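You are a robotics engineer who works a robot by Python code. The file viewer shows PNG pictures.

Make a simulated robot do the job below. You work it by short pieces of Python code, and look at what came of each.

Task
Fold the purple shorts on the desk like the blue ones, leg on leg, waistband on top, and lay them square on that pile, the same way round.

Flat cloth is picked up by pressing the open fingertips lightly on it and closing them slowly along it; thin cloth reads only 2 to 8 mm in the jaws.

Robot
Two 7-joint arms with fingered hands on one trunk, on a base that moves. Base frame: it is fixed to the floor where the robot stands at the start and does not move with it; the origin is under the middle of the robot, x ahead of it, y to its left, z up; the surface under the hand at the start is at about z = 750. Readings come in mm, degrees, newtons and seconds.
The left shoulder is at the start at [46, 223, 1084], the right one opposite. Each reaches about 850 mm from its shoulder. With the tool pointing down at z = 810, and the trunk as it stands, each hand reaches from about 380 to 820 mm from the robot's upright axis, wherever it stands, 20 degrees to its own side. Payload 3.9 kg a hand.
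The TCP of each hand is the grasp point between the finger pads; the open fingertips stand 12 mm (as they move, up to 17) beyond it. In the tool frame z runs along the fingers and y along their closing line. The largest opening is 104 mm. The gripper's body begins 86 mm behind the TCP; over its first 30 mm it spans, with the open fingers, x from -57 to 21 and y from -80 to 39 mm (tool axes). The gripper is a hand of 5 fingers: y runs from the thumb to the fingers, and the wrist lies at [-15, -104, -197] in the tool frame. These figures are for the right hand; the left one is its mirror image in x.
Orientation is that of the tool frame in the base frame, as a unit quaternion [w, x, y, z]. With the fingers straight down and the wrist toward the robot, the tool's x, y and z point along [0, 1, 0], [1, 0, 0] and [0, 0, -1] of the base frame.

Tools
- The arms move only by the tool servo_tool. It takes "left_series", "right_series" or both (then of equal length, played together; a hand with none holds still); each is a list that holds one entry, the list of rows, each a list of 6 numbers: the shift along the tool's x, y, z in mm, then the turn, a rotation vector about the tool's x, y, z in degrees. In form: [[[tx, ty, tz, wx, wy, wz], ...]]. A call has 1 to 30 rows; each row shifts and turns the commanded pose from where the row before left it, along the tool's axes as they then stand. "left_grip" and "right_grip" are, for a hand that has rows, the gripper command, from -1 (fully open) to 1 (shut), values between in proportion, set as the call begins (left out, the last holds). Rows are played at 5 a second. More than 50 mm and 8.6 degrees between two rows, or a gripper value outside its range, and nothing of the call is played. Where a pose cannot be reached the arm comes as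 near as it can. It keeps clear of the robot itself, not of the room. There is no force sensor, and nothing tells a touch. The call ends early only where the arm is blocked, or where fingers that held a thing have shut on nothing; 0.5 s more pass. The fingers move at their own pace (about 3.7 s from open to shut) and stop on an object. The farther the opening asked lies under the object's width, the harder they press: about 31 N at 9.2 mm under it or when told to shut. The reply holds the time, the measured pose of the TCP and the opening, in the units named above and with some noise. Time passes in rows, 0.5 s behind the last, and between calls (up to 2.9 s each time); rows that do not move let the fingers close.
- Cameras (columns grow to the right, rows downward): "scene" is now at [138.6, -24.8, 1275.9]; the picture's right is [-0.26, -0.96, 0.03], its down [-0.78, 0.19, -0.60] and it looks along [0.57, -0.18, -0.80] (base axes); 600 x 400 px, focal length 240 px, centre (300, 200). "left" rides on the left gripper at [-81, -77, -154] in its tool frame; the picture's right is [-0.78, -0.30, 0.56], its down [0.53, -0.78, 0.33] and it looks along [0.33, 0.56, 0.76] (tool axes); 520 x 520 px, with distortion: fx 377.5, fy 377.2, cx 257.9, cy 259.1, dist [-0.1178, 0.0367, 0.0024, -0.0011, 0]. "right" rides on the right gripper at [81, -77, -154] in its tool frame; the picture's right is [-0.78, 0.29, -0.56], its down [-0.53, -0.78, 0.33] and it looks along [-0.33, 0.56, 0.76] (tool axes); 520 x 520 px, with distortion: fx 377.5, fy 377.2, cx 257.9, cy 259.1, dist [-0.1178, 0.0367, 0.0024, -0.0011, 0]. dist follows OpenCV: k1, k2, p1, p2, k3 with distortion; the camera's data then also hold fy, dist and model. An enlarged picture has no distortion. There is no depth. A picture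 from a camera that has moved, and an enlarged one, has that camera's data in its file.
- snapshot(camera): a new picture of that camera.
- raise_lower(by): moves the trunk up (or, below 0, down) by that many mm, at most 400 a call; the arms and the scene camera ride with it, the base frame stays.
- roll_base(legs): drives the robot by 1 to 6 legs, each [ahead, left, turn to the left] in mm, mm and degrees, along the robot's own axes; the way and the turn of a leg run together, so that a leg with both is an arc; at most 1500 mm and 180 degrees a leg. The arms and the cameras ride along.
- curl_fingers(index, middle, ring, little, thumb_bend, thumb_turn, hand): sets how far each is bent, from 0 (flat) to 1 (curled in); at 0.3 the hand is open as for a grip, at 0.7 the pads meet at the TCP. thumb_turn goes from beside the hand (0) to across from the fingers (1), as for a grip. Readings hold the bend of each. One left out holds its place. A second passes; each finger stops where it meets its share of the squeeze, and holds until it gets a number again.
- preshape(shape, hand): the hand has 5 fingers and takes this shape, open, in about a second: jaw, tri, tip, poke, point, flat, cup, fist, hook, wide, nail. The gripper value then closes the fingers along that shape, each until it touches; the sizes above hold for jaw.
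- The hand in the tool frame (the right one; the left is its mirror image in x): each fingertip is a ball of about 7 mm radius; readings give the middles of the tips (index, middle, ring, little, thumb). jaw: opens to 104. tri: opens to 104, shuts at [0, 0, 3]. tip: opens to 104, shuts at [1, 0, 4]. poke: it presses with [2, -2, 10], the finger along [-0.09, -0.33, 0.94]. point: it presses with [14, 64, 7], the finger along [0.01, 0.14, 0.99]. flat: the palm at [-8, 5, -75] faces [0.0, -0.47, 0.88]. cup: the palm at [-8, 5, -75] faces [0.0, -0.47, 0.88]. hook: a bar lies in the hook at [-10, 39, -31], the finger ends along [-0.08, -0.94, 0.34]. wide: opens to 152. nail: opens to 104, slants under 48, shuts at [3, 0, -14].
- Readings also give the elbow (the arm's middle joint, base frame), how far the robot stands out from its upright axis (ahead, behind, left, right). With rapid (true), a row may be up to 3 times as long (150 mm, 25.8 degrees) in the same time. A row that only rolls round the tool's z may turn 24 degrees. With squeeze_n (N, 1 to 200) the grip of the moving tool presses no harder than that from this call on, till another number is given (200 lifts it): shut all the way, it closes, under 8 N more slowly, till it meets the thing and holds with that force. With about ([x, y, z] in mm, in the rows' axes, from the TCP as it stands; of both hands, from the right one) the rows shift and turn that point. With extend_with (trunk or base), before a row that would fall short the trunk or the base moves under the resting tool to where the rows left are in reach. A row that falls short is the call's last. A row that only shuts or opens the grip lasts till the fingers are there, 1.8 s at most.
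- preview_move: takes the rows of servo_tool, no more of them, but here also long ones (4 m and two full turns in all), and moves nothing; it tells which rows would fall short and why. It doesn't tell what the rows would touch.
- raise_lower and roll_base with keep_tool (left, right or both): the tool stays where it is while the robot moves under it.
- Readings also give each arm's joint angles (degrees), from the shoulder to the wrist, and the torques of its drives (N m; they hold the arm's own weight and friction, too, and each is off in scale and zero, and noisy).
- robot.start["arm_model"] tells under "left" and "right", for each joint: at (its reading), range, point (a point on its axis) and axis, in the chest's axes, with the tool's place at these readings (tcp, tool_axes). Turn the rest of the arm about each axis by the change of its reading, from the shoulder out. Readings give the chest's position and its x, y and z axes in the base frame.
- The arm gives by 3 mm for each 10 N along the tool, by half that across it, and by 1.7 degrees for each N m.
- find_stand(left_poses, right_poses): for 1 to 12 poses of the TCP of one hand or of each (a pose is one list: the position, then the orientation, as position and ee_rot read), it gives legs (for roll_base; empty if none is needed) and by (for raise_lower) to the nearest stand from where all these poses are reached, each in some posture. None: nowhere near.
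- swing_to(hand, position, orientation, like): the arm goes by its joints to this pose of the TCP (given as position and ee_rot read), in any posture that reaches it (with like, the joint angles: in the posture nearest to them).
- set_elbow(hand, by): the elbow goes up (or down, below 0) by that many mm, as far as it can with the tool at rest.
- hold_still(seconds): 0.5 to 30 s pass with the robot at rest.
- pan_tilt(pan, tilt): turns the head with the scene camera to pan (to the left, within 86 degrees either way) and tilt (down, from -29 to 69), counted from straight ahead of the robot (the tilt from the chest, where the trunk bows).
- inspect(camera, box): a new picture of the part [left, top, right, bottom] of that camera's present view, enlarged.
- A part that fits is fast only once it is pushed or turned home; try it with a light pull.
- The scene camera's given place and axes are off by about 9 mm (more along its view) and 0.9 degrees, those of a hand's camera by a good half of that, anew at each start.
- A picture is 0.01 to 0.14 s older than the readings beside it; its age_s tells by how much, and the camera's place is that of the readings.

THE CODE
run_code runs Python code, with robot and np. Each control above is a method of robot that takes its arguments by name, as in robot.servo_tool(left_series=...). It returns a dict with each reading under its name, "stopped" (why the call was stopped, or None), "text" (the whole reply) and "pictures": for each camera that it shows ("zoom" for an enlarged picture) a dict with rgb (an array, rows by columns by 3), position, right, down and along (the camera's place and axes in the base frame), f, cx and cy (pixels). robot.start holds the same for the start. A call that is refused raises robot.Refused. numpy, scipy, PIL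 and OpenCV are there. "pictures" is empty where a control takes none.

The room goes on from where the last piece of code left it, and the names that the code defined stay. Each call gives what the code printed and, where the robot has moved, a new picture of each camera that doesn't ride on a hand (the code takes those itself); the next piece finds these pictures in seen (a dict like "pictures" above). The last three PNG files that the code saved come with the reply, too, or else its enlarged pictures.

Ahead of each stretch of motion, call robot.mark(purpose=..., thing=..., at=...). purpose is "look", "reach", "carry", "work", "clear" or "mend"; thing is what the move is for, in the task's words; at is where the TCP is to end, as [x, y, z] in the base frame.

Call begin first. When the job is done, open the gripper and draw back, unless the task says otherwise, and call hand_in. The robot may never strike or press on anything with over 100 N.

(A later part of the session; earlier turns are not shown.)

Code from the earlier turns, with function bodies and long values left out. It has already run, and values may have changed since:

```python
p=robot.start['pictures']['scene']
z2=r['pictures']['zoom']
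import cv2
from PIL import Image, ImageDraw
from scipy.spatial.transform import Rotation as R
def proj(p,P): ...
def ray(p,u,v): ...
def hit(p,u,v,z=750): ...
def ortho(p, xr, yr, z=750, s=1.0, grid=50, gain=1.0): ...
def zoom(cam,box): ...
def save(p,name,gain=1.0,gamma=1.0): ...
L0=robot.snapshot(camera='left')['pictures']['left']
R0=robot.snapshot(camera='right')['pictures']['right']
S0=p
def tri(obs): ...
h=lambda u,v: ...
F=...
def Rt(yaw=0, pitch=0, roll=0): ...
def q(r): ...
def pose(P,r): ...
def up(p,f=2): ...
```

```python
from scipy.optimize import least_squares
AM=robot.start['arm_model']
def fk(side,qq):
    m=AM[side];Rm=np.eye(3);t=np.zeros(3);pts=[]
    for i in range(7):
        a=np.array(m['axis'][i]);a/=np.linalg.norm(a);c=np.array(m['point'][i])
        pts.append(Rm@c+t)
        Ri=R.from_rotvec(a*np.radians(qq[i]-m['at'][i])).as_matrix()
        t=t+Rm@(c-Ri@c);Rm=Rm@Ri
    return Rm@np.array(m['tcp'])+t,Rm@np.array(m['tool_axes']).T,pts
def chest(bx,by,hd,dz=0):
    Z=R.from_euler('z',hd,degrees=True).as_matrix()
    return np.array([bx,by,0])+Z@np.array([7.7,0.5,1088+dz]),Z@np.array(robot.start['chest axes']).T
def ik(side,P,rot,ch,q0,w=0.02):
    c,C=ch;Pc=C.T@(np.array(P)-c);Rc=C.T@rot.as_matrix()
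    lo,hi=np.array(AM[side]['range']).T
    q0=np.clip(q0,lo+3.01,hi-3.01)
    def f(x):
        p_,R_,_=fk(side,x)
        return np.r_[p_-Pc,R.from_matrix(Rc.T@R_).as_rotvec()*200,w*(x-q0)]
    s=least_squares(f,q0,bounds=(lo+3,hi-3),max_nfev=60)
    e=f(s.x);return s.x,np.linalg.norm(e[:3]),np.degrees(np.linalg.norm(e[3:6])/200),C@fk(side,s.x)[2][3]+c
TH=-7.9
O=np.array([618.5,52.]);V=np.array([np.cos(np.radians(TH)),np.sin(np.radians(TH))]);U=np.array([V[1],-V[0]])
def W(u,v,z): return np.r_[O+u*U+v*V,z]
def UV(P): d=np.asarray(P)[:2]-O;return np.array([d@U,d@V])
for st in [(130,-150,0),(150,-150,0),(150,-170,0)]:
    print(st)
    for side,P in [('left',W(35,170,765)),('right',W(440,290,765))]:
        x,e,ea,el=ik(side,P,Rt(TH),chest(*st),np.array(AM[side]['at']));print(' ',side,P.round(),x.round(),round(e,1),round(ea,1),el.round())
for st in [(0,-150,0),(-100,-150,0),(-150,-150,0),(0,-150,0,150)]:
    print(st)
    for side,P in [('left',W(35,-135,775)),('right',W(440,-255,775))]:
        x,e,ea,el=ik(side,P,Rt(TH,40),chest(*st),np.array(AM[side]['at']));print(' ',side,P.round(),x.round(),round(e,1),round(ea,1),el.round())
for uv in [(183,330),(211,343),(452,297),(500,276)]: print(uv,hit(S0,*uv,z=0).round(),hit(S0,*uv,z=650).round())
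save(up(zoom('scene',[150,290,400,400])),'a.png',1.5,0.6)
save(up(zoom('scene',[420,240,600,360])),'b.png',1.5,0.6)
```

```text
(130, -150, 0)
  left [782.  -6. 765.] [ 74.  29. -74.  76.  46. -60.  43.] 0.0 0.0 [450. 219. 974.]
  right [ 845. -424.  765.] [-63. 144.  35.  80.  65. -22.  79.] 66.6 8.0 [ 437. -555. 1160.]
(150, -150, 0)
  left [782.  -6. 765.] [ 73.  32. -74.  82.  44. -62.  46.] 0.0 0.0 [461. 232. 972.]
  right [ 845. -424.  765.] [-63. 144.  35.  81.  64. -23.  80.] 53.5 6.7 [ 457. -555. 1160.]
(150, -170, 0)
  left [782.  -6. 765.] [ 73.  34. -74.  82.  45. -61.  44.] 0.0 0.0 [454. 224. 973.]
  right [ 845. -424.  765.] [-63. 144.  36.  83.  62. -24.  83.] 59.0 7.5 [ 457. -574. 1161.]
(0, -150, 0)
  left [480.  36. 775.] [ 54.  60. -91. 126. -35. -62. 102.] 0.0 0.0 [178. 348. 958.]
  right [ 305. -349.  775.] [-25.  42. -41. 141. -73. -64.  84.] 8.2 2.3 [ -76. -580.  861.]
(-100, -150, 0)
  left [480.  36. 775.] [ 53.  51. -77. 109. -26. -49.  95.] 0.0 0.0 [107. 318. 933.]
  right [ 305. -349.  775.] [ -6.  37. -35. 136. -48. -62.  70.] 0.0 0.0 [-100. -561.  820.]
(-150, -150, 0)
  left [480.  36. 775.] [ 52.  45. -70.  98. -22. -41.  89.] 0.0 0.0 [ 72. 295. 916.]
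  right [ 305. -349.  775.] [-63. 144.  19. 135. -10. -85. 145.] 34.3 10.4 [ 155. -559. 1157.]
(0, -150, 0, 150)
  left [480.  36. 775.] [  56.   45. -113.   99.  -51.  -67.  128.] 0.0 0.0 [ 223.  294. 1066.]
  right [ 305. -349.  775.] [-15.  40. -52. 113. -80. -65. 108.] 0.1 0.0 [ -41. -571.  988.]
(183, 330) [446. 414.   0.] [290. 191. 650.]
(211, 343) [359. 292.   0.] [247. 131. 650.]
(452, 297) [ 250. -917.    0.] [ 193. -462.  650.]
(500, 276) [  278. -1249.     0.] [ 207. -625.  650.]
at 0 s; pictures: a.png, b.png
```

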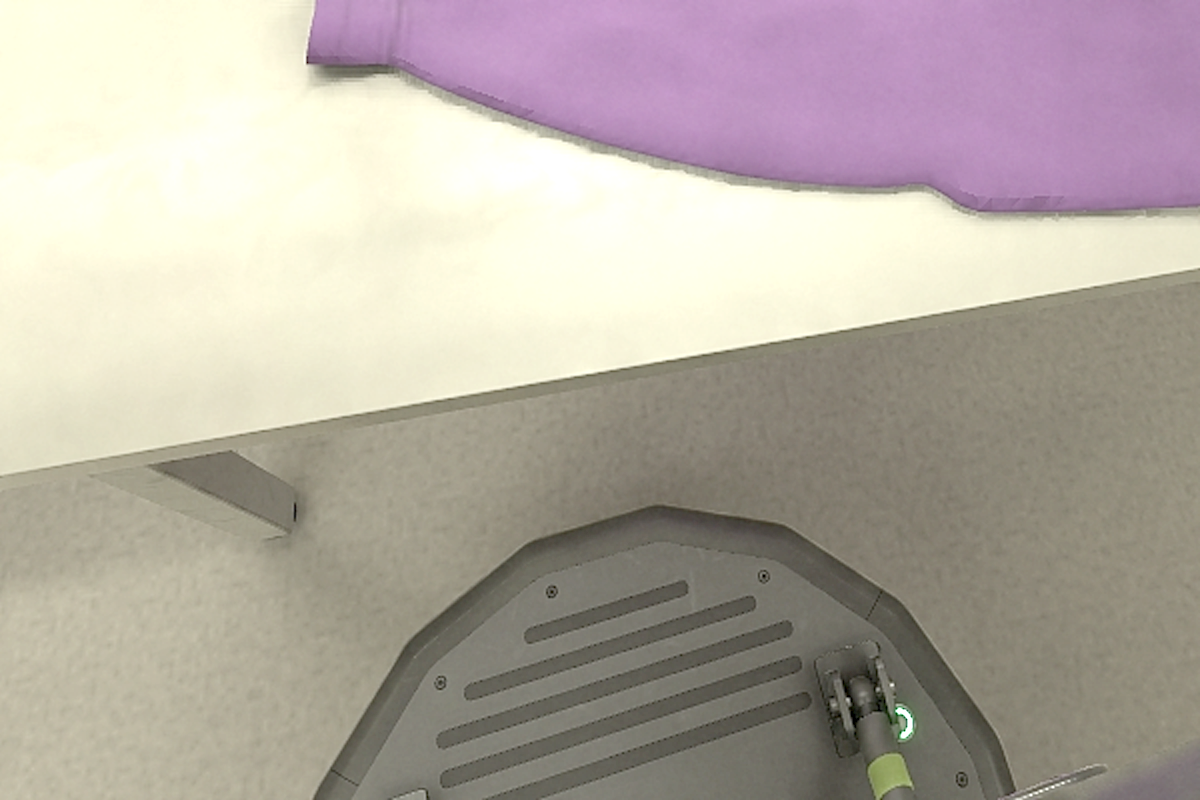

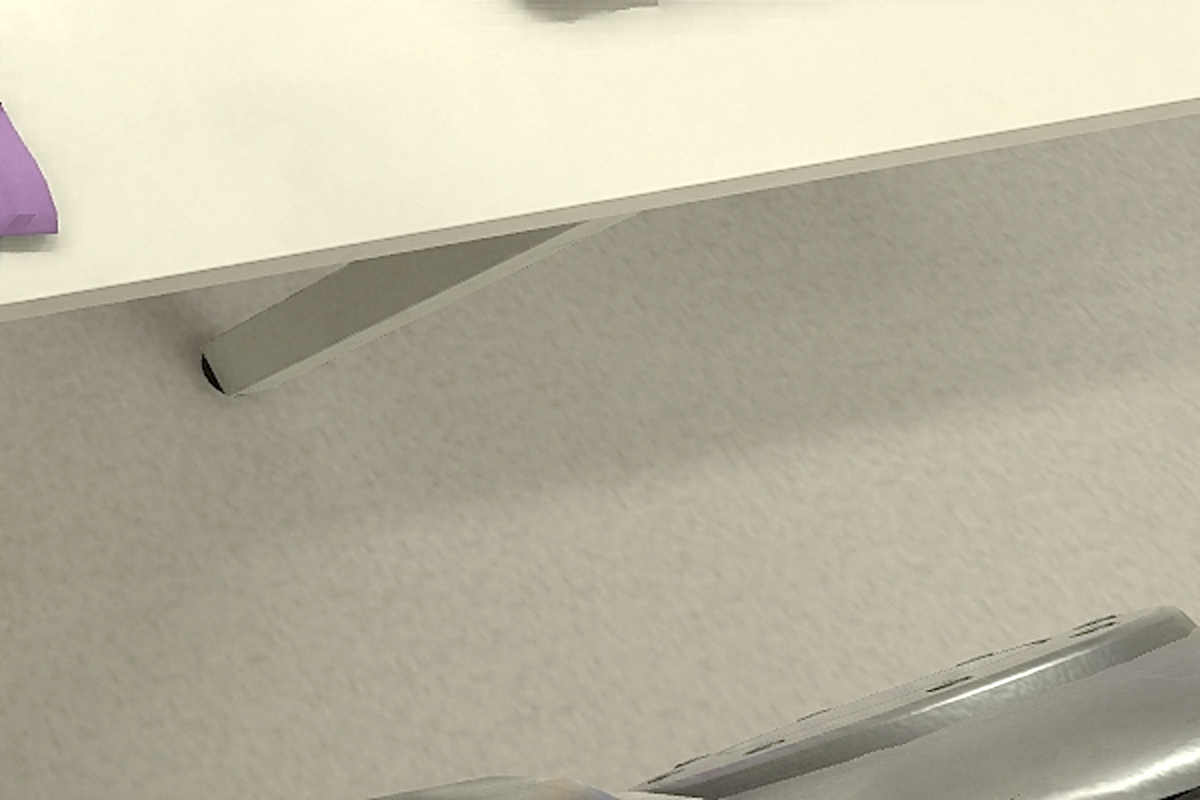

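```python
def Rq(qq): return R.from_quat([qq[1],qq[2],qq[3],qq[0]])
from scipy.spatial.transform import Slerp
last=robot.start
def meas(side,r=None):
    r=r or last
    return np.array(r[side+'_position'],float),Rq(r[side+'_ee_rot'])
def rows_from(start,poses):
    p0,r0=start;out=[]
    for p1,r1 in poses:
        t=r0.inv().apply(np.array(p1)-p0);w=np.degrees((r0.inv()*r1).as_rotvec())
        out.append([float(x) for x in np.r_[t,w]]);p0,r0=np.array(p1,float),r1
    return out
def lin(a,b,n,ease=False):
    s=np.arange(1,n+1)/n
    if ease: s=0.5*s+0.5*(3*s*s-2*s**3)
    sl=Slerp([0,1],R.concatenate([a[1],b[1]]))
    return [(np.array(a[0])*(1-k)+np.array(b[0])*k,sl(min(k,1))) for k in s]
for st in [(130,-150,0),(150,-150,0),(170,-150,0)]:
    off=np.array([st[0],st[1],0])
    x,e,ea,el=ik('right',W(440,290,765),Rt(TH),chest(*st),np.array([74,29,-74,76,46,-60,43.]));print(st,x.round(),round(e,1),round(ea,1),el.round())
    rr=rows_from(meas('right'),lin(meas('right'),(W(440,290,765)-off,Rt(TH)),12))
    ll=rows_from(meas('left'),lin(meas('left'),(W(35,170,765)-off,Rt(TH)),12))
    r=robot.preview_move(left_series=[ll],right_series=[rr]);print(r['text'])
```

```text
(130, -150, 0) [ 77.  30. -71.  54.  50. -55.  37.] 0.0 0.0 [ 453. -519.  988.]
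right hand would fall short: row 11, 12 (row 11: joint 1, 2 at its end (1 is at the shoulder); short by 31.0 mm and 1.0 degrees; another posture of the arm reaches the last pose; with extend_with the robot looks for a place from which the rows are in reach)
left fingertips at the last pose, as now bent (base frame): [[708.0, 131.0, 763.0], [711.0, 148.0, 762.0], [715.0, 164.0, 766.0], [714.0, 180.0, 785.0], [593.0, 153.0, 764.0]]
right fingertips at the last pose, as now bent (base frame): [[773.0, -275.0, 764.0], [772.0, -292.0, 763.0], [769.0, -309.0, 767.0], [765.0, -324.0, 786.0], [657.0, -265.0, 765.0]]
(150, -150, 0) [ 75.  34. -71.  62.  48. -57.  41.] 0.0 0.0 [ 460. -539.  985.]
right hand would fall short: row 11, 12 (row 11: joint 1, 2 at its end (1 is at the shoulder); short by 16.0 mm and 0.0 degrees; another posture of the arm reaches the last pose; with extend_with the robot looks for a place from which the rows are in reach)
left fingertips at the last pose, as now bent (base frame): [[688.0, 131.0, 763.0], [691.0, 148.0, 762.0], [695.0, 164.0, 766.0], [694.0, 180.0, 785.0], [573.0, 153.0, 764.0]]
right fingertips at the last pose, as now bent (base frame): [[753.0, -275.0, 764.0], [752.0, -292.0, 763.0], [749.0, -309.0, 767.0], [745.0, -324.0, 786.0], [636.0, -265.0, 765.0]]
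(170, -150, 0) [ 74.  38. -71.  70.  46. -59.  45.] 0.0 0.0 [ 468. -556.  983.]
right hand would fall short: row 12 (row 12: joint 1, 2 at its end (1 is at the shoulder); short by 28.0 mm and 1.0 degrees; another posture of the arm reaches the last pose; with extend_with the robot looks for a place from which the rows are in reach)
left fingertips at the last pose, as now bent (base frame): [[668.0, 131.0, 763.0], [671.0, 148.0, 762.0], [675.0, 164.0, 766.0], [674.0, 180.0, 785.0], [553.0, 153.0, 764.0]]
right fingertips at the last pose, as now bent (base frame): [[733.0, -275.0, 764.0], [732.0, -292.0, 763.0], [729.0, -309.0, 767.0], [725.0, -324.0, 786.0], [616.0, -265.0, 765.0]]
at 0 s; pictures: scene
```

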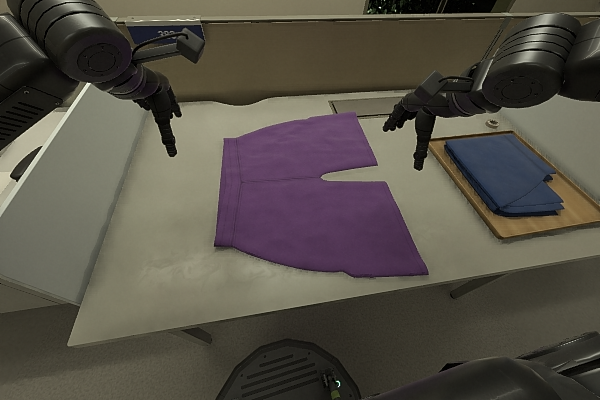

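```python
def show(r,keys=('position','ee_rot','gripper_width','joint angles','elbow')):
    global last
    last=r
    print('t',r.get('clock'),'stopped',r.get('stopped'),'base',r.get('robot x, y, heading'),'chest',r.get('chest position'))
    for s in('left','right'):
        print(' ',s,*[r.get(s+'_'+k) for k in keys])
    return r
# check the swing path first
qa=np.array(AM['right']['at']);ch=chest(110,-150,0)
qb,e,ea,el=ik('right',W(440,275,865),Rt(TH),ch,np.array([77,30,-71,54,50,-55,37.]));print(qb.round(),e,ea)
for k in np.linspace(0,1,6):
    p_,R_,pts=fk('right',qa*(1-k)+qb*k);print((ch[1]@p_+ch[0]).round(),(ch[1]@pts[3]+ch[0]).round())
robot.mark(purpose='reach',thing='far leg of the purple shorts',at=list(W(440,290,765)))
r=show(robot.roll_base(legs=[[110,-150,0]]));print(r['text'][:300])
S1=r['pictures']['scene']
L1=robot.snapshot(camera='left')['pictures']['left'];R1=robot.snapshot(camera='right')['pictures']['right']
ortho(S1,(150,1000),(-1000,300),z=754,s=1,gain=1.3).save('c.png')
```

```text
[ 86.  31. -69.  58.  53. -65.  35.] 0.0010861677074109123 0.00031956852648045456
[ 549. -485.  970.] [ 196. -643. 1263.]
[ 587. -604.  971.] [ 160. -689. 1168.]
[ 623. -654.  908.] [ 185. -698. 1068.]
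[ 686. -615.  838.] [ 261. -671.  999.]
[ 763. -521.  817.] [ 359. -611.  986.]
[ 830. -422.  865.] [ 441. -525. 1032.]
t 2.2 stopped None base [112.3, -147.8, 0.1] chest [121.3, -151.5, 1088.0]
  left [670.9, -54.7, 983.8] [-0.002, 0.707, 0.707, -0.001] 103.6 [92.3, 29.5, -65.5, 100.9, 55.1, -96.9, 61.3] [453.0, 218.0, 1067.0]
  right [553.5, -487.7, 968.3] [-0.001, 0.707, 0.707, 0.0] 103.6 [1.0, 123.6, 4.9, 125.1, 87.3, -41.7, 51.1] [199.0, -646.0, 1263.0]
clock: 2.2
left_position: [670.9, -54.7, 983.8]
left_ee_rot: [-0.002, 0.707, 0.707, -0.001]
left_gripper_width: 103.6
left_shape: jaw
left_bend: [0.3, 0.3, 0.3, 0.3, 0.3, 0.97]
left_fingertips: [[-5.1, 58.2, 2.6], [10.9, 58.6, 3.9], [28.8, 59.9, 0.6], [42.6, 56.1, -19.0], [-0.4, -59.3, 1.9]]
left_jo
Traceback (most recent call last):
  File "code9", line 16, in <module>
    S1=r['pictures']['scene']
       ~~~~~~~~~~~~~^^^^^^^^^
KeyError: 'scene'
at 2 s; pictures: scene
```

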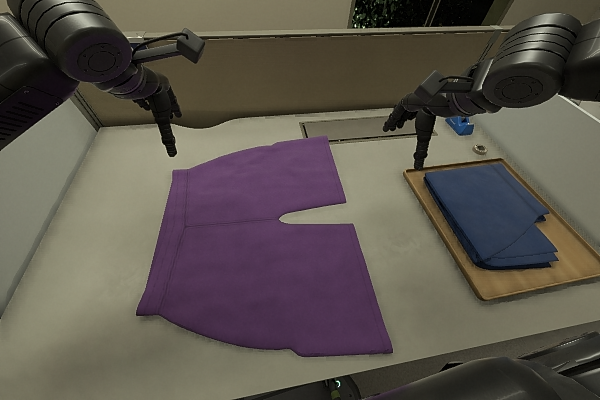

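```python
S1=seen['scene']
L1=robot.snapshot(camera='left')['pictures']['left'];R1=robot.snapshot(camera='right')['pictures']['right']
save(up(L1),'a.png',1.2,0.8);save(up(R1),'b.png',1.2,0.8)
ortho(S1,(150,1000),(-1000,300),z=754,s=1,gain=1.3).save('c.png')
zB1=zoom('scene',[400,150,600,310]);zP1=zoom('scene',[120,120,420,370])
# feature stereo between the two scene views (desk plane)
def plane_shift(pa,pb,xr,yr,z):
    a=np.asarray(ortho(pa,xr,yr,z=z,s=1,grid=0).convert('L'),'f4');b=np.asarray(ortho(pb,xr,yr,z=z,s=1,grid=0).convert('L'),'f4')
    a=cv2.GaussianBlur(a,(0,0),1.5);b=cv2.GaussianBlur(b,(0,0),1.5)
    M=np.eye(2,3,dtype='f4');cc,M=cv2.findTransformECC(a,b,M,cv2.MOTION_TRANSLATION,(3,100,1e-5))
    return round(cc,3),(-M[1,2]).round(1),(-M[0,2]).round(1)
for zz in (740,750,760,770):
    print(zz,plane_shift(z2,zP1,(480,650),(-440,-180),zz),plane_shift(z2,zP1,(380,520),(-20,120),zz),plane_shift(z2,zP1,(760,860),(-60,80),zz))
```

```text
740 (0.995, np.float32(0.8), np.float32(2.6)) (0.929, np.float32(-1.7), np.float32(3.8)) (0.993, np.float32(-0.6), np.float32(4.8))
750 (0.993, np.float32(3.0), np.float32(-0.2)) (0.932, np.float32(0.5), np.float32(1.0)) (0.981, np.float32(1.4), np.float32(2.2))
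760 (0.995, np.float32(5.1), np.float32(-3.0)) (0.937, np.float32(2.8), np.float32(-1.8)) (0.976, np.float32(3.4), np.float32(-0.3))
770 (0.994, np.float32(7.2), np.float32(-5.8)) (0.942, np.float32(5.1), np.float32(-4.6)) (0.942, np.float32(3.4), np.float32(-2.1))
at 2 s; pictures: a.png, b.png, c.png
```

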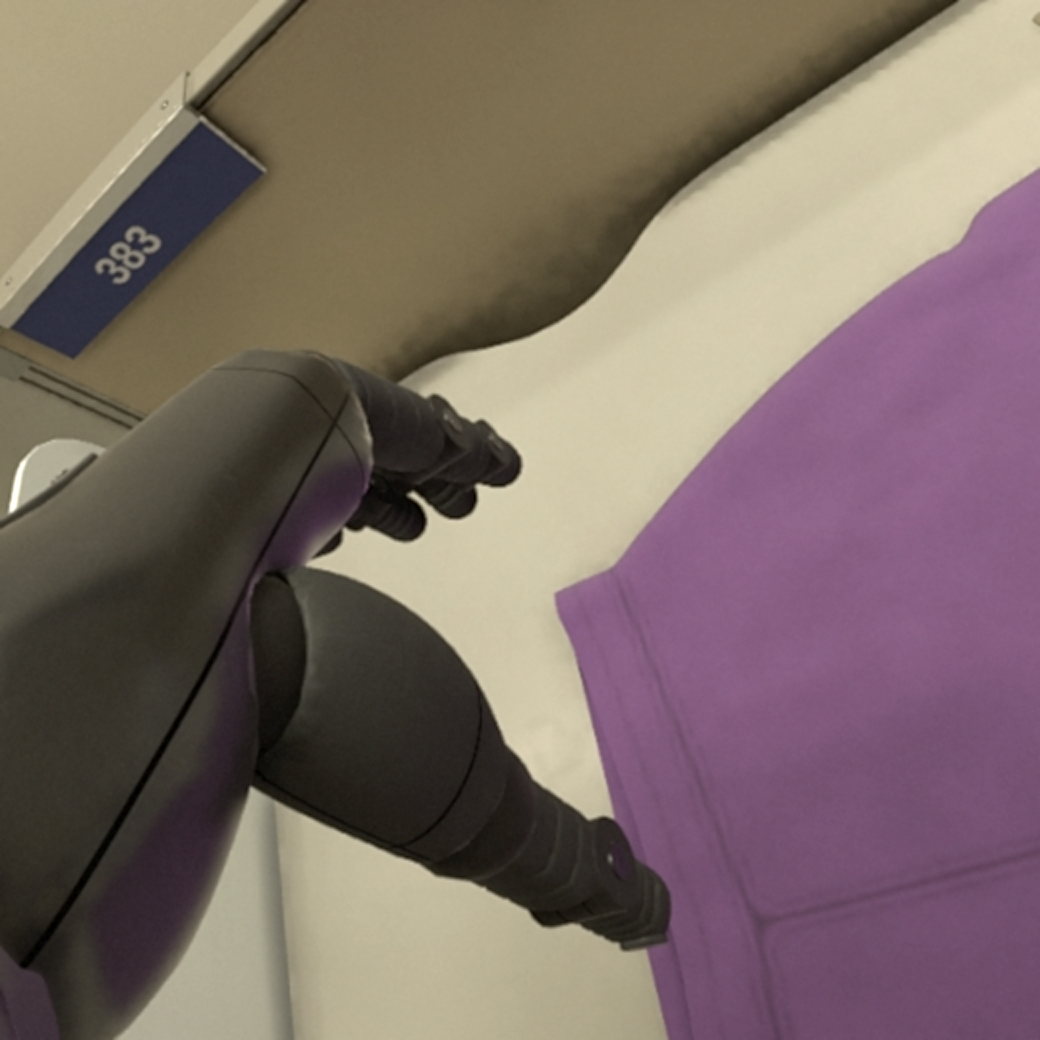

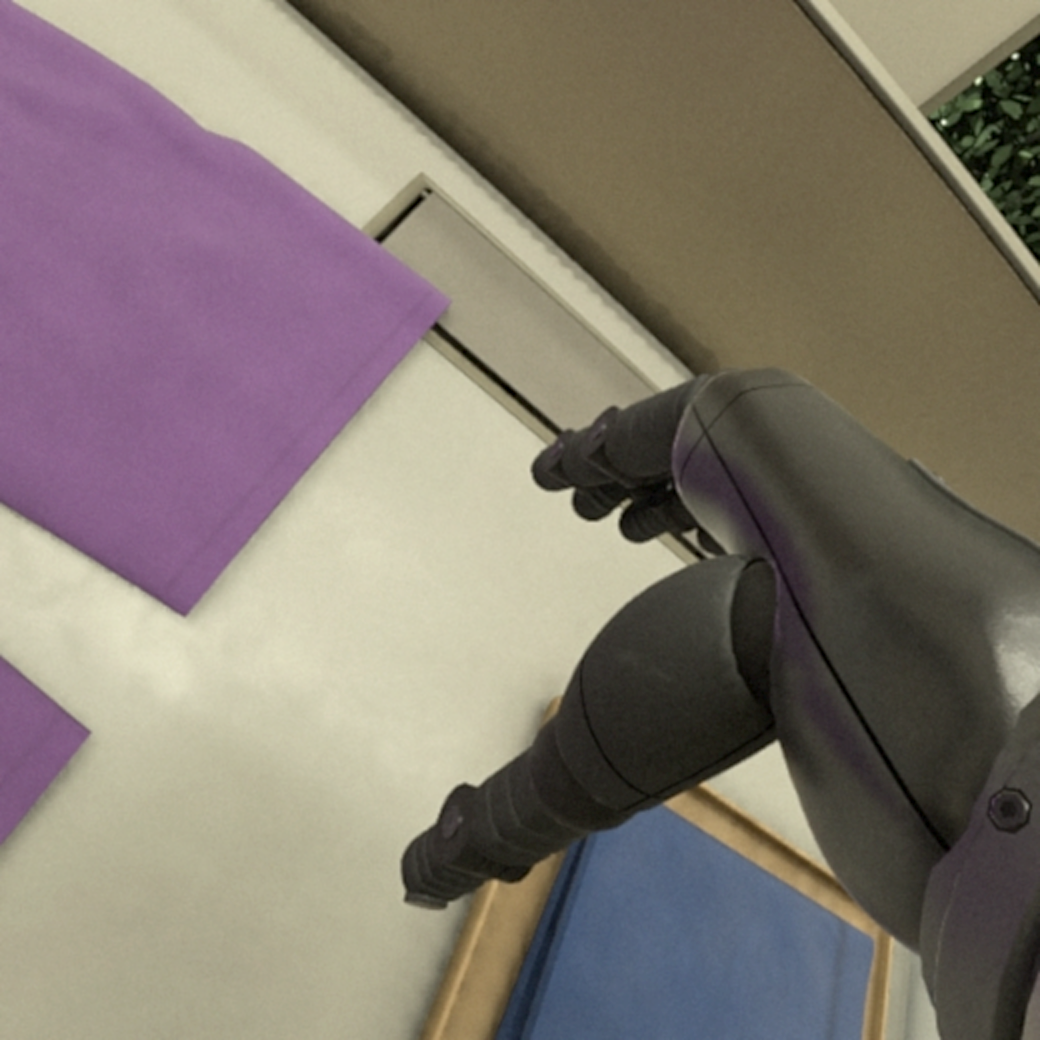

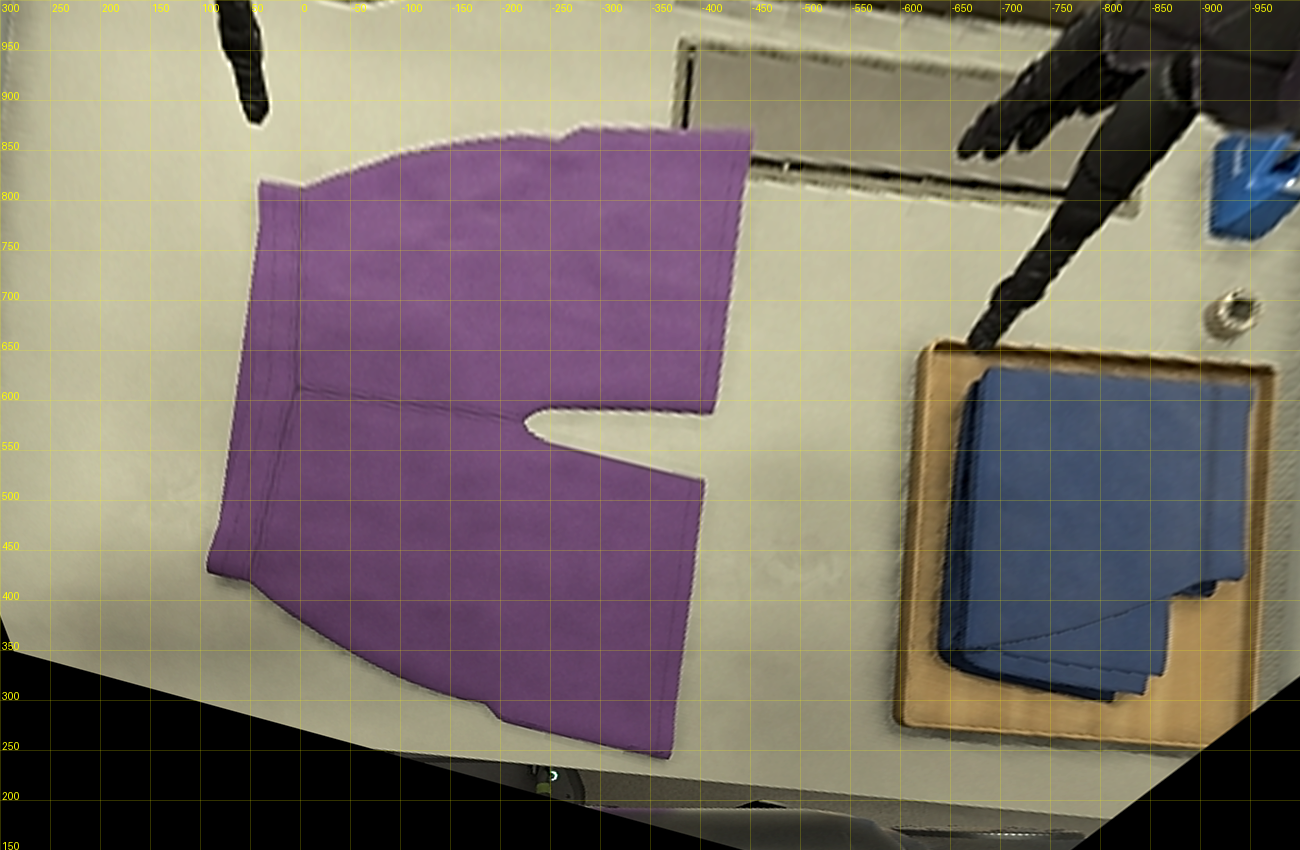

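```python
print('farwaist',tri([(L0,*h(688,323)),(L1,*h(555,595))]))
print('junction',tri([(L0,*h(933,554)),(L1,*h(761,920))]))
print('farin',tri([(R0,*h(502,583)),(R1,*h(186,615))]))
print('nearin',tri([(R0,*h(453,671)),(R1,*h(91,732))]))
print('farout',tri([(R0,*h(641,334)),(R1,*h(451,300))]))
print('flap',tri([(R0,*h(603,222)),(R1,*h(423,173))]))
qa=np.array(last['right_joint angles']);ch=chest(113.5,-151.8,0)
for zt,vt in((900,265),(920,260)):
    qb,e,ea,el=ik('right',W(440,vt,zt),Rt(TH),ch,np.array([77,40,-71,54,50,-55,37.]));print(qb.round(),e,ea)
    for k in np.linspace(0,1,6):
        p_,R_,pts=fk('right',qa*(1-k)+qb*k);print((ch[1]@p_+ch[0]).round(),(ch[1]@pts[3]+ch[0]).round())
qb,e,ea,el=ik('right',W(440,265,900),Rt(TH),ch,np.array([77,40,-71,54,50,-55,37.]))
r=show(robot.swing_to(hand='right',position=[float(x) for x in W(440,265,900)],orientation=q(Rt(TH)),like=[float(x) for x in qb]))
R2=robot.snapshot(camera='right')['pictures']['right'];save(up(R2),'b.png',1.2,0.8)
```

```text
farwaist (array([800.9,  21.6, 766. ]), [0.6, 0.6])
junction (array([600.4, -14. , 761.5]), [0.9, 0.9])
farin (array([ 590.6, -426.3,  745.4]), [0.5, 0.5])
nearin (array([ 524.5, -417.7,  743.8]), [0.5, 0.5])
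farout (array([ 865.3, -462.1,  753.2]), [1.4, 1.4])
flap (array([ 971.6, -395.8,  742. ]), [0.4, 0.4])
[ 88.  34. -69.  63.  55. -70.  37.] 0.0017202018576176 0.00042542685883727556
[ 552. -487.  969.] [ 199. -645. 1263.]
[ 585. -601.  972.] [ 162. -690. 1171.]
[ 620. -645.  917.] [ 186. -700. 1073.]
[ 682. -606.  858.] [ 261. -676. 1007.]
[ 757. -515.  847.] [ 358. -620.  998.]
[ 821. -420.  900.] [ 440. -539. 1047.]
[ 90.  34. -69.  65.  55. -72.  37.] 0.0020577879051974666 0.0004445699957158485
[ 552. -487.  969.] [ 199. -645. 1263.]
[ 584. -599.  974.] [ 162. -690. 1171.]
[ 618. -642.  922.] [ 185. -700. 1074.]
[ 681. -603.  869.] [ 261. -677. 1011.]
[ 754. -513.  863.] [ 358. -622. 1004.]
[ 816. -420.  920.] [ 440. -542. 1055.]
t 5.8 stopped None base [112.2, -147.7, 0.1] chest [122.9, -151.1, 1088.1]
  left [671.2, -54.6, 983.5] [-0.002, 0.707, 0.707, -0.001] 103.6 [92.4, 29.5, -65.5, 101.2, 55.1, -97.1, 61.5] [453.0, 218.0, 1067.0]
  right [821.5, -420.5, 898.9] [-0.001, 0.755, 0.656, 0.001] 103.6 [86.8, 33.4, -66.1, 64.0, 52.6, -71.6, 36.3] [440.0, -539.0, 1040.0]
at 6 s; pictures: scene, b.png
```

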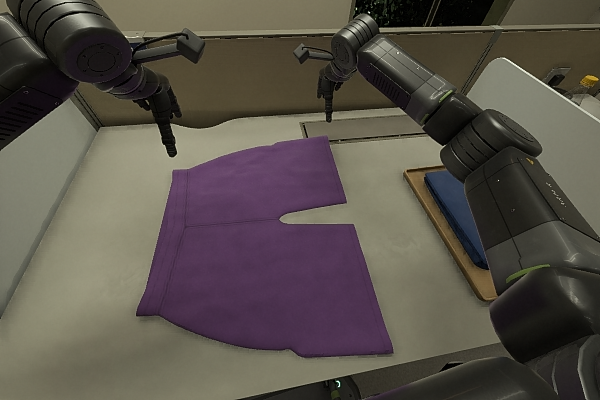

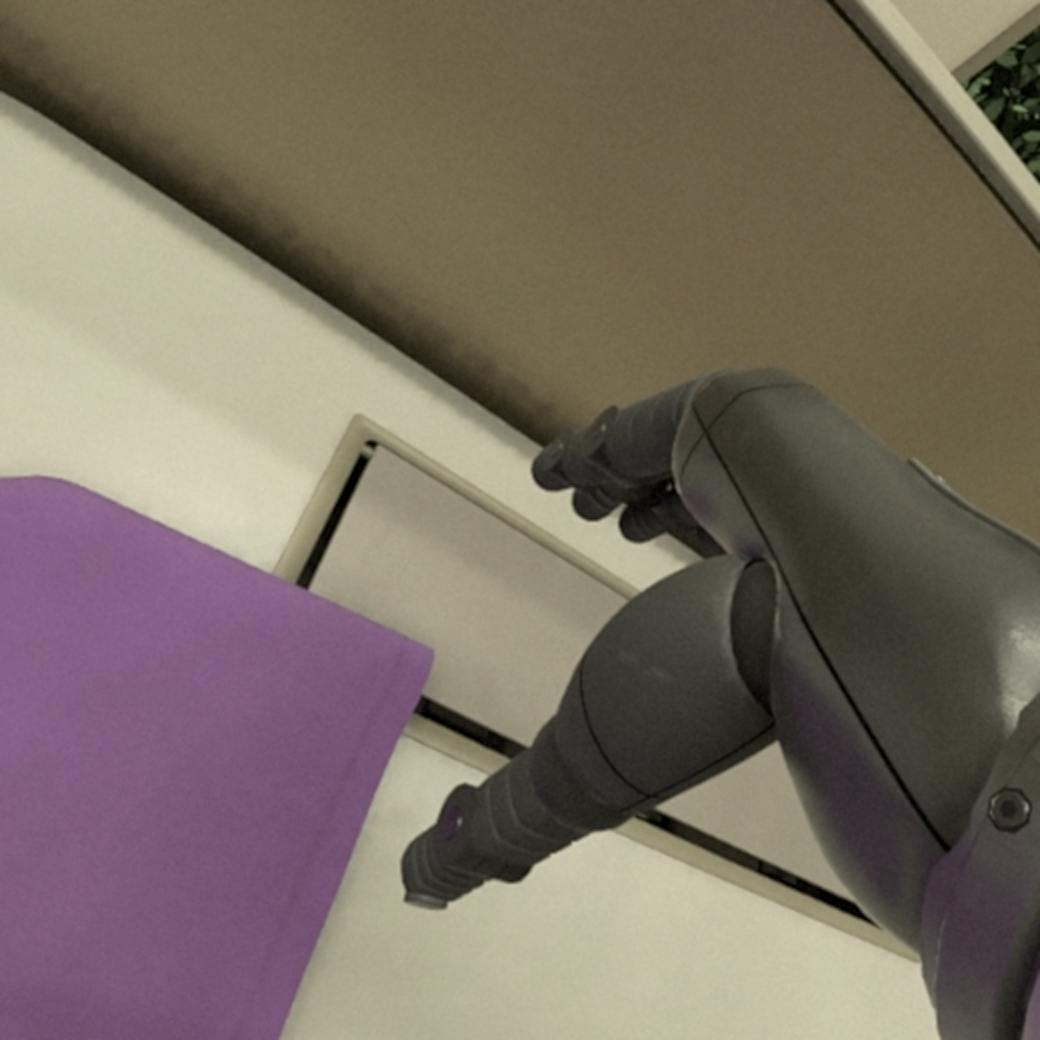

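```python
print('farout',tri([(R0,*h(641,334)),(R1,*h(451,300)),(R2,*h(433,652))]))
print('flap',tri([(R0,*h(603,222)),(R1,*h(423,173)),(R2,*h(358,413))]))
def overlay(pic,side,r,name,f=2):
    p_,r_=meas(side,r);im=Image.fromarray(np.clip(255*(up(pic,f)/255.)**0.6,0,255).astype('u1'));d=ImageDraw.Draw(im)
    for t in r[side+'_fingertips']:
        uv,zz=proj(pic,p_+r_.apply(t));uv=(uv+.5)*f-.5;rad=7*pic['f']/zz*f
        d.ellipse([uv[0]-rad,uv[1]-rad,uv[0]+rad,uv[1]+rad],outline=(255,0,0))
    im.save(name)
L2=robot.snapshot(camera='left')['pictures']['left']
overlay(R2,'right',last,'a.png');overlay(L2,'left',last,'b.png')
```

```text
farout (array([ 870.9, -463.7,  748.9]), [1.7, 1.6, 0.6])
flap (array([ 975.8, -396. ,  739.2]), [1.0, 0.5, 0.6])
at 6 s; pictures: a.png, b.png
```

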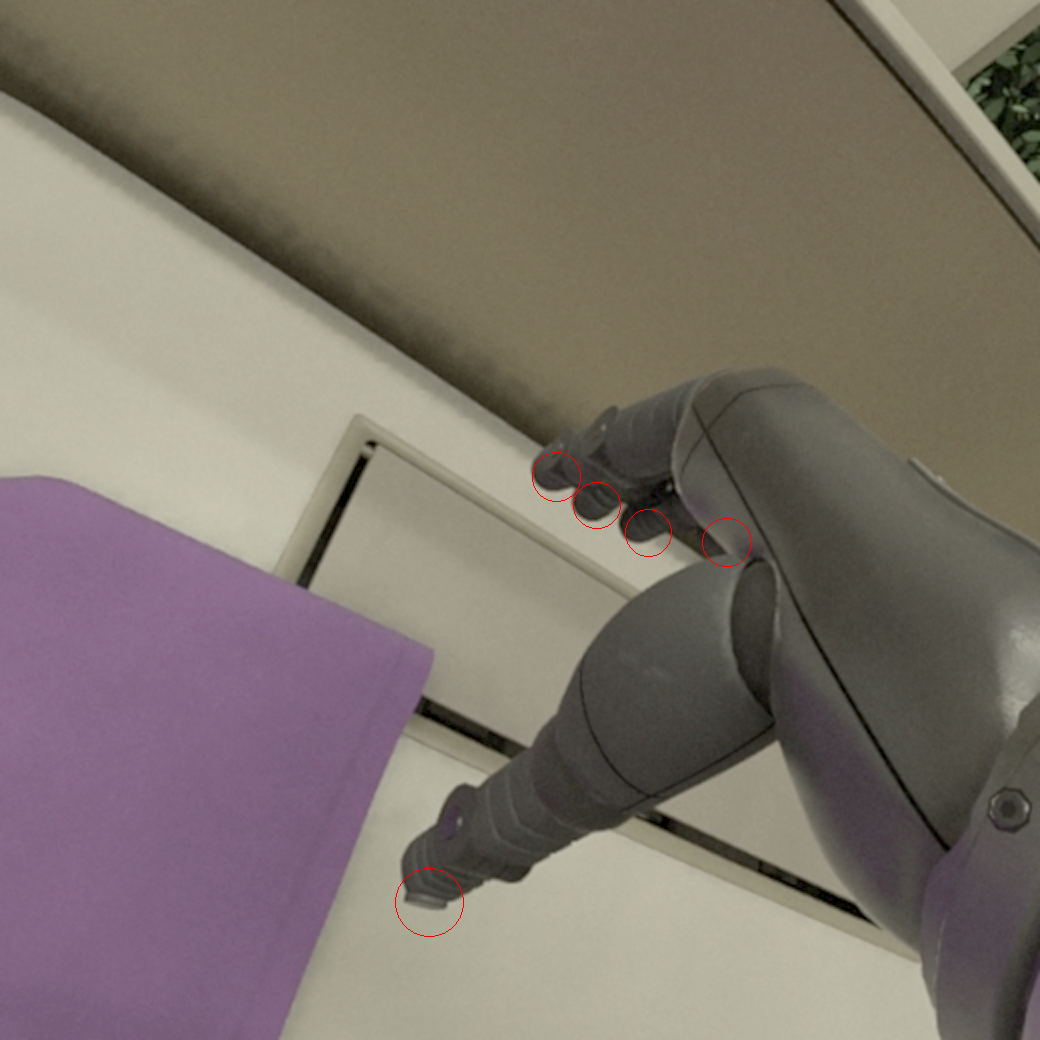

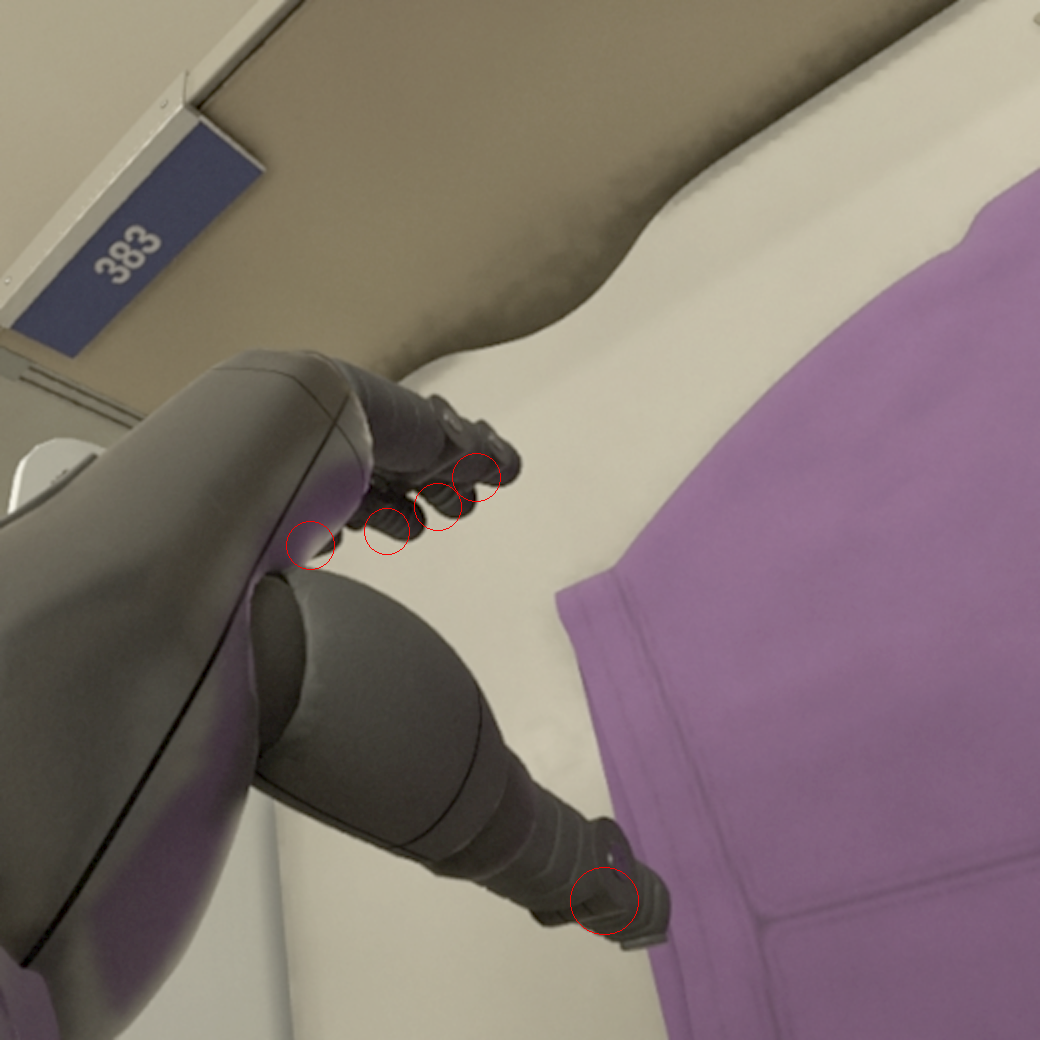

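```python
def corr(pic,par):
    o=dict(pic);M=np.array([pic['right'],pic['down'],pic['along']],float).T
    u_,s_,vt=np.linalg.svd(M);M=u_@vt
    o['position']=np.array(pic['position'])+M@par[3:6];M2=M@R.from_rotvec(np.radians(par[:3])).as_matrix()
    o['right'],o['down'],o['along']=M2.T;return o
def s1(x,y): return tuple(proj(S1,[x,y,754])[0])
def s0(x,y): return tuple(proj(S0,[x,y,750])[0])
OBS={'farwaist':[('l',L0,h(688,323)),('l',L1,h(555,595)),('s',z2,(107,96)),('s',S1,s1(819,40))],
'junction':[('l',L0,h(933,554)),('l',L1,h(761,920)),('s',z2,(144,185)),('s',S1,s1(611,3))],
'crotch':[('r',R0,h(220,420)),('s',z2,(301,175)),('s',S1,s1(578,-222))],
'farin':[('r',R0,h(502,583)),('r',R1,h(186,615)),('s',z2,(416,150.5)),('s',S1,s1(585,-413))],
'nearin':[('r',R0,h(453,671)),('r',R1,h(91,732)),('s',z2,(432,183)),('s',S1,s1(519,-404))],
'farout':[('r',R0,h(641,334)),('r',R1,h(451,300)),('r',R2,h(433,652)),('s',z2,(372,44)),('s',S1,s1(870,-452))],
'flap':[('r',R0,h(603,222)),('r',R1,h(423,173)),('r',R2,h(358,413)),('s',z2,(316,21.5)),('s',S1,s1(964,-378))],
'notch':[('r',R0,h(458,190)),('r',R1,h(210,131)),('l',L1,h(958,246))],
'bandend':[('l',L0,h(745,291)),('l',L1,h(617,564)),('s',z2,(135,95))]}
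names=list(OBS);X0=np.array([tri([(b,*c) for a,b,c in OBS[n]])[0] for n in names])
tipsobs=[('r',R2,'right',[(6,59,3),(-11,59,4),(-28,60,0)],[h(554,468),h(595,498),h(643,520)]),('l',L2,'left',[(-6,59,3),(11,59,4),(28,60,0)],[h(498,465),h(454,496),h(403,519)])]
mir=[(h(405,899),h(666,941)),(h(446,905),h(622,945)),(h(455,820),h(621,860)),(h(648,800),h(425,848)),(h(700,428),h(349,404))]
mir0=np.array([(4,-58,5),(-4,-58,0),(8,-50,-15),(10,-55,-70),(15,10,-70)],float)
pr=meas('right');pl=meas('left')
def res(x):
    C={'s':x[0:6],'l':x[6:12],'r':x[12:18]};X=x[18:18+3*len(names)].reshape(-1,3);Mm=x[18+3*len(names):].reshape(-1,3);o=[]
    for i,n in enumerate(names):
        for c,pic,uv in OBS[n]:
            e=proj(corr(pic,C[c]),X[i])[0]-uv;o+=list(e/(1.0 if n not in('notch','bandend','crotch') else 2.0))
    for c,pic,side,T,UVs in tipsobs:
        p_,r_=pr if side=='right' else pl
        for t,uv in zip(T,UVs): o+=list((proj(corr(pic,C[c]),p_+r_.apply(t))[0]-uv)/2.5)
    for m,(a,b),m0 in zip(Mm,mir,mir0):
        o+=list((proj(corr(R2,C['r']),pr[0]+pr[1].apply(m))[0]-a)/1.5);o+=list((proj(corr(L2,C['l']),pl[0]+pl[1].apply(m*[-1,1,1]))[0]-b)/1.5);o+=list((m-m0)/20)
    o+=list(C['s'][:3]/0.6)+list(C['s'][3:]/[5,5,8])
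    for c in 'lr': o+=list(C[c][:3]/0.35)+list(C[c][3:]/[3,3,5])
    return np.array(o)
sol=least_squares(res,np.r_[np.zeros(18),X0.ravel(),mir0.ravel()])
CAL={'scene':sol.x[:6],'left':sol.x[6:12],'right':sol.x[12:18]};print({k:v.round(2) for k,v in CAL.items()},sol.cost)
XX=sol.x[18:18+3*len(names)].reshape(-1,3)
for n,x in zip(names,XX): print(n,x.round(1),UV(x).round(1))
for n,uv in(('nearwaist',(88,313)),('nearout',(517,370))): 
    x=hit(corr(z2,CAL['scene']),*uv,756);print(n,x.round(),UV(x).round())
```

```text
{'scene': array([ 0.15,  0.13, -0.5 ,  6.95,  1.29, -0.82]), 'left': array([ 0.03,  0.21, -0.32, -6.27,  2.89,  8.03]), 'right': array([  0.14,   0.12,  -0.23,  -0.98,   2.2 , -10.56])} 24.411468642392617
farwaist [805.4  29.3 760.9] [ -3.2 188.2]
junction [604.7  -6.8 756.1] [60.2 -5.6]
crotch [ 574.8 -232.6  750.4] [287.9  -4.2]
farin [ 584.2 -423.6  752.3] [475.8  31.4]
nearin [ 517.4 -415.2  752.5] [476.7 -35.9]
farout [ 864.4 -460.5  756.5] [473.9 314. ]
flap [ 969.8 -391.5  746.5] [391.  408.9]
notch [ 864.1 -268.5  746.9] [283.7 287.3]
bandend [805.2 -11.8 754.4] [ 37.5 193.7]
nearwaist [421.  79. 756.] [   0. -199.]
nearout [ 238. -378.  756.] [ 478. -318.]
at 6 s; pictures: none, as the robot has not moved
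```

```python
CMD={'left':meas('left'),'right':(W(440,265,900),Rt(TH))}
def snap(cam): return corr(robot.snapshot(camera=cam)['pictures'][cam],CAL[cam])
def zoomc(cam,box): return corr(zoom(cam,box),CAL[cam])
def grip(w): return float(np.clip(1-2*w/104.,-1,1))
def play(L=None,Rr=None,lg=None,rg=None,preview=False,quiet=False,**kw):
    a={}
    if L is not None: a['left_series']=[rows_from(CMD['left'],L)]
    if Rr is not None: a['right_series']=[rows_from(CMD['right'],Rr)]
    if preview:
        r=robot.preview_move(**a);print(r['text']);return r
    if lg is not None: a['left_grip']=lg
    if rg is not None: a['right_grip']=rg
    r=robot.servo_tool(**a,**kw)
    if L is not None: CMD['left']=L[-1]
    if Rr is not None: CMD['right']=Rr[-1]
    show(r,keys=('position','gripper_width','joint angles','joint torques'))
    for s in('left','right'):
        p_,r_=meas(s);print('  ',s,'uv',UV(p_).round(1),'err',(p_-CMD[s][0]).round(1),np.degrees((r_*CMD[s][1].inv()).as_rotvec()).round(1),'tips',r[s+'_fingertips'])
    extra=[l for l in r['text'].split('\n') if l.split(':')[0] not in r]
    if extra: print(extra)
    return r
def spline(poses,n,ease=True):
    from scipy.interpolate import CubicSpline,PchipInterpolator
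    P=np.array([a[0] for a in poses],float);d=np.r_[0,np.cumsum(np.linalg.norm(np.diff(P,axis=0),axis=1)+1e-3)];d/=d[-1]
    s=np.arange(1,n+1)/n
    if ease: s=0.4*s+0.6*(3*s*s-2*s**3)
    s=np.clip(s,0,1);f=PchipInterpolator(d,P);sl=Slerp(d,R.concatenate([a[1] for a in poses]))
    return [(f(k),sl(k)) for k in s]
robot.mark(purpose='reach',thing='far leg of the purple shorts, waist and hem corners',at=list(W(436,283,765)))
Lp=spline([CMD['left'],(W(38,155,850),Rt(TH)),(W(32,164,778),Rt(TH))],11)
Rp=spline([CMD['right'],(W(436,283,778),Rt(TH))],11)
play(Lp,Rp,preview=True)
r=play(Lp,Rp,lg=grip(65),rg=grip(65))
L3=snap('left');R3=snap('right');overlay(L3,'left',last,'a.png');overlay(R3,'right',last,'b.png')
```

```text
every row is in reach
left fingertips at the last pose, as now bent (base frame): [[833.0, -16.0, 777.0], [836.0, 1.0, 776.0], [839.0, 18.0, 780.0], [838.0, 33.0, 799.0], [718.0, 6.0, 777.0]]
right fingertips at the last pose, as now bent (base frame): [[897.0, -421.0, 775.0], [896.0, -438.0, 774.0], [893.0, -454.0, 778.0], [889.0, -469.0, 797.0], [780.0, -411.0, 776.0]]
t 9.2 stopped None base [112.2, -147.7, 0.1] chest [123.1, -150.8, 1088.1]
  left [776.7, -1.8, 779.7] 66.6 [74.4, 29.1, -70.5, 74.8, 46.1, -61.9, 39.5] [13.26, 2.2, 4.5, 2.63, -0.38, 0.73, -0.09]
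  right [839.2, -418.3, 778.0] 66.4 [77.0, 27.8, -66.7, 52.5, 47.5, -57.7, 35.1] [20.1, 1.89, 5.24, 2.14, -0.35, 0.53, 0.02]
   left uv [ 31.5 164.1] err [0.2 0.4 1.7] [0.  0.  0.2] tips [[-5.8, 39.8, 4.4], [10.6, 40.6, 3.5], [27.0, 40.0, 0.8], [42.5, 42.0, -12.5], [-0.1, -40.5, 3.6]]
   right uv [435.5 283.2] err [0.3 0.5 0. ] [ 0.1  0.1 -0.1] tips [[6.2, 40.1, 4.4], [-10.9, 39.5, 4.5], [-26.8, 39.5, -0.5], [-43.1, 42.2, -12.2], [-0.4, -39.7, 4.3]]
at 9 s; pictures: scene, a.png, b.png
```

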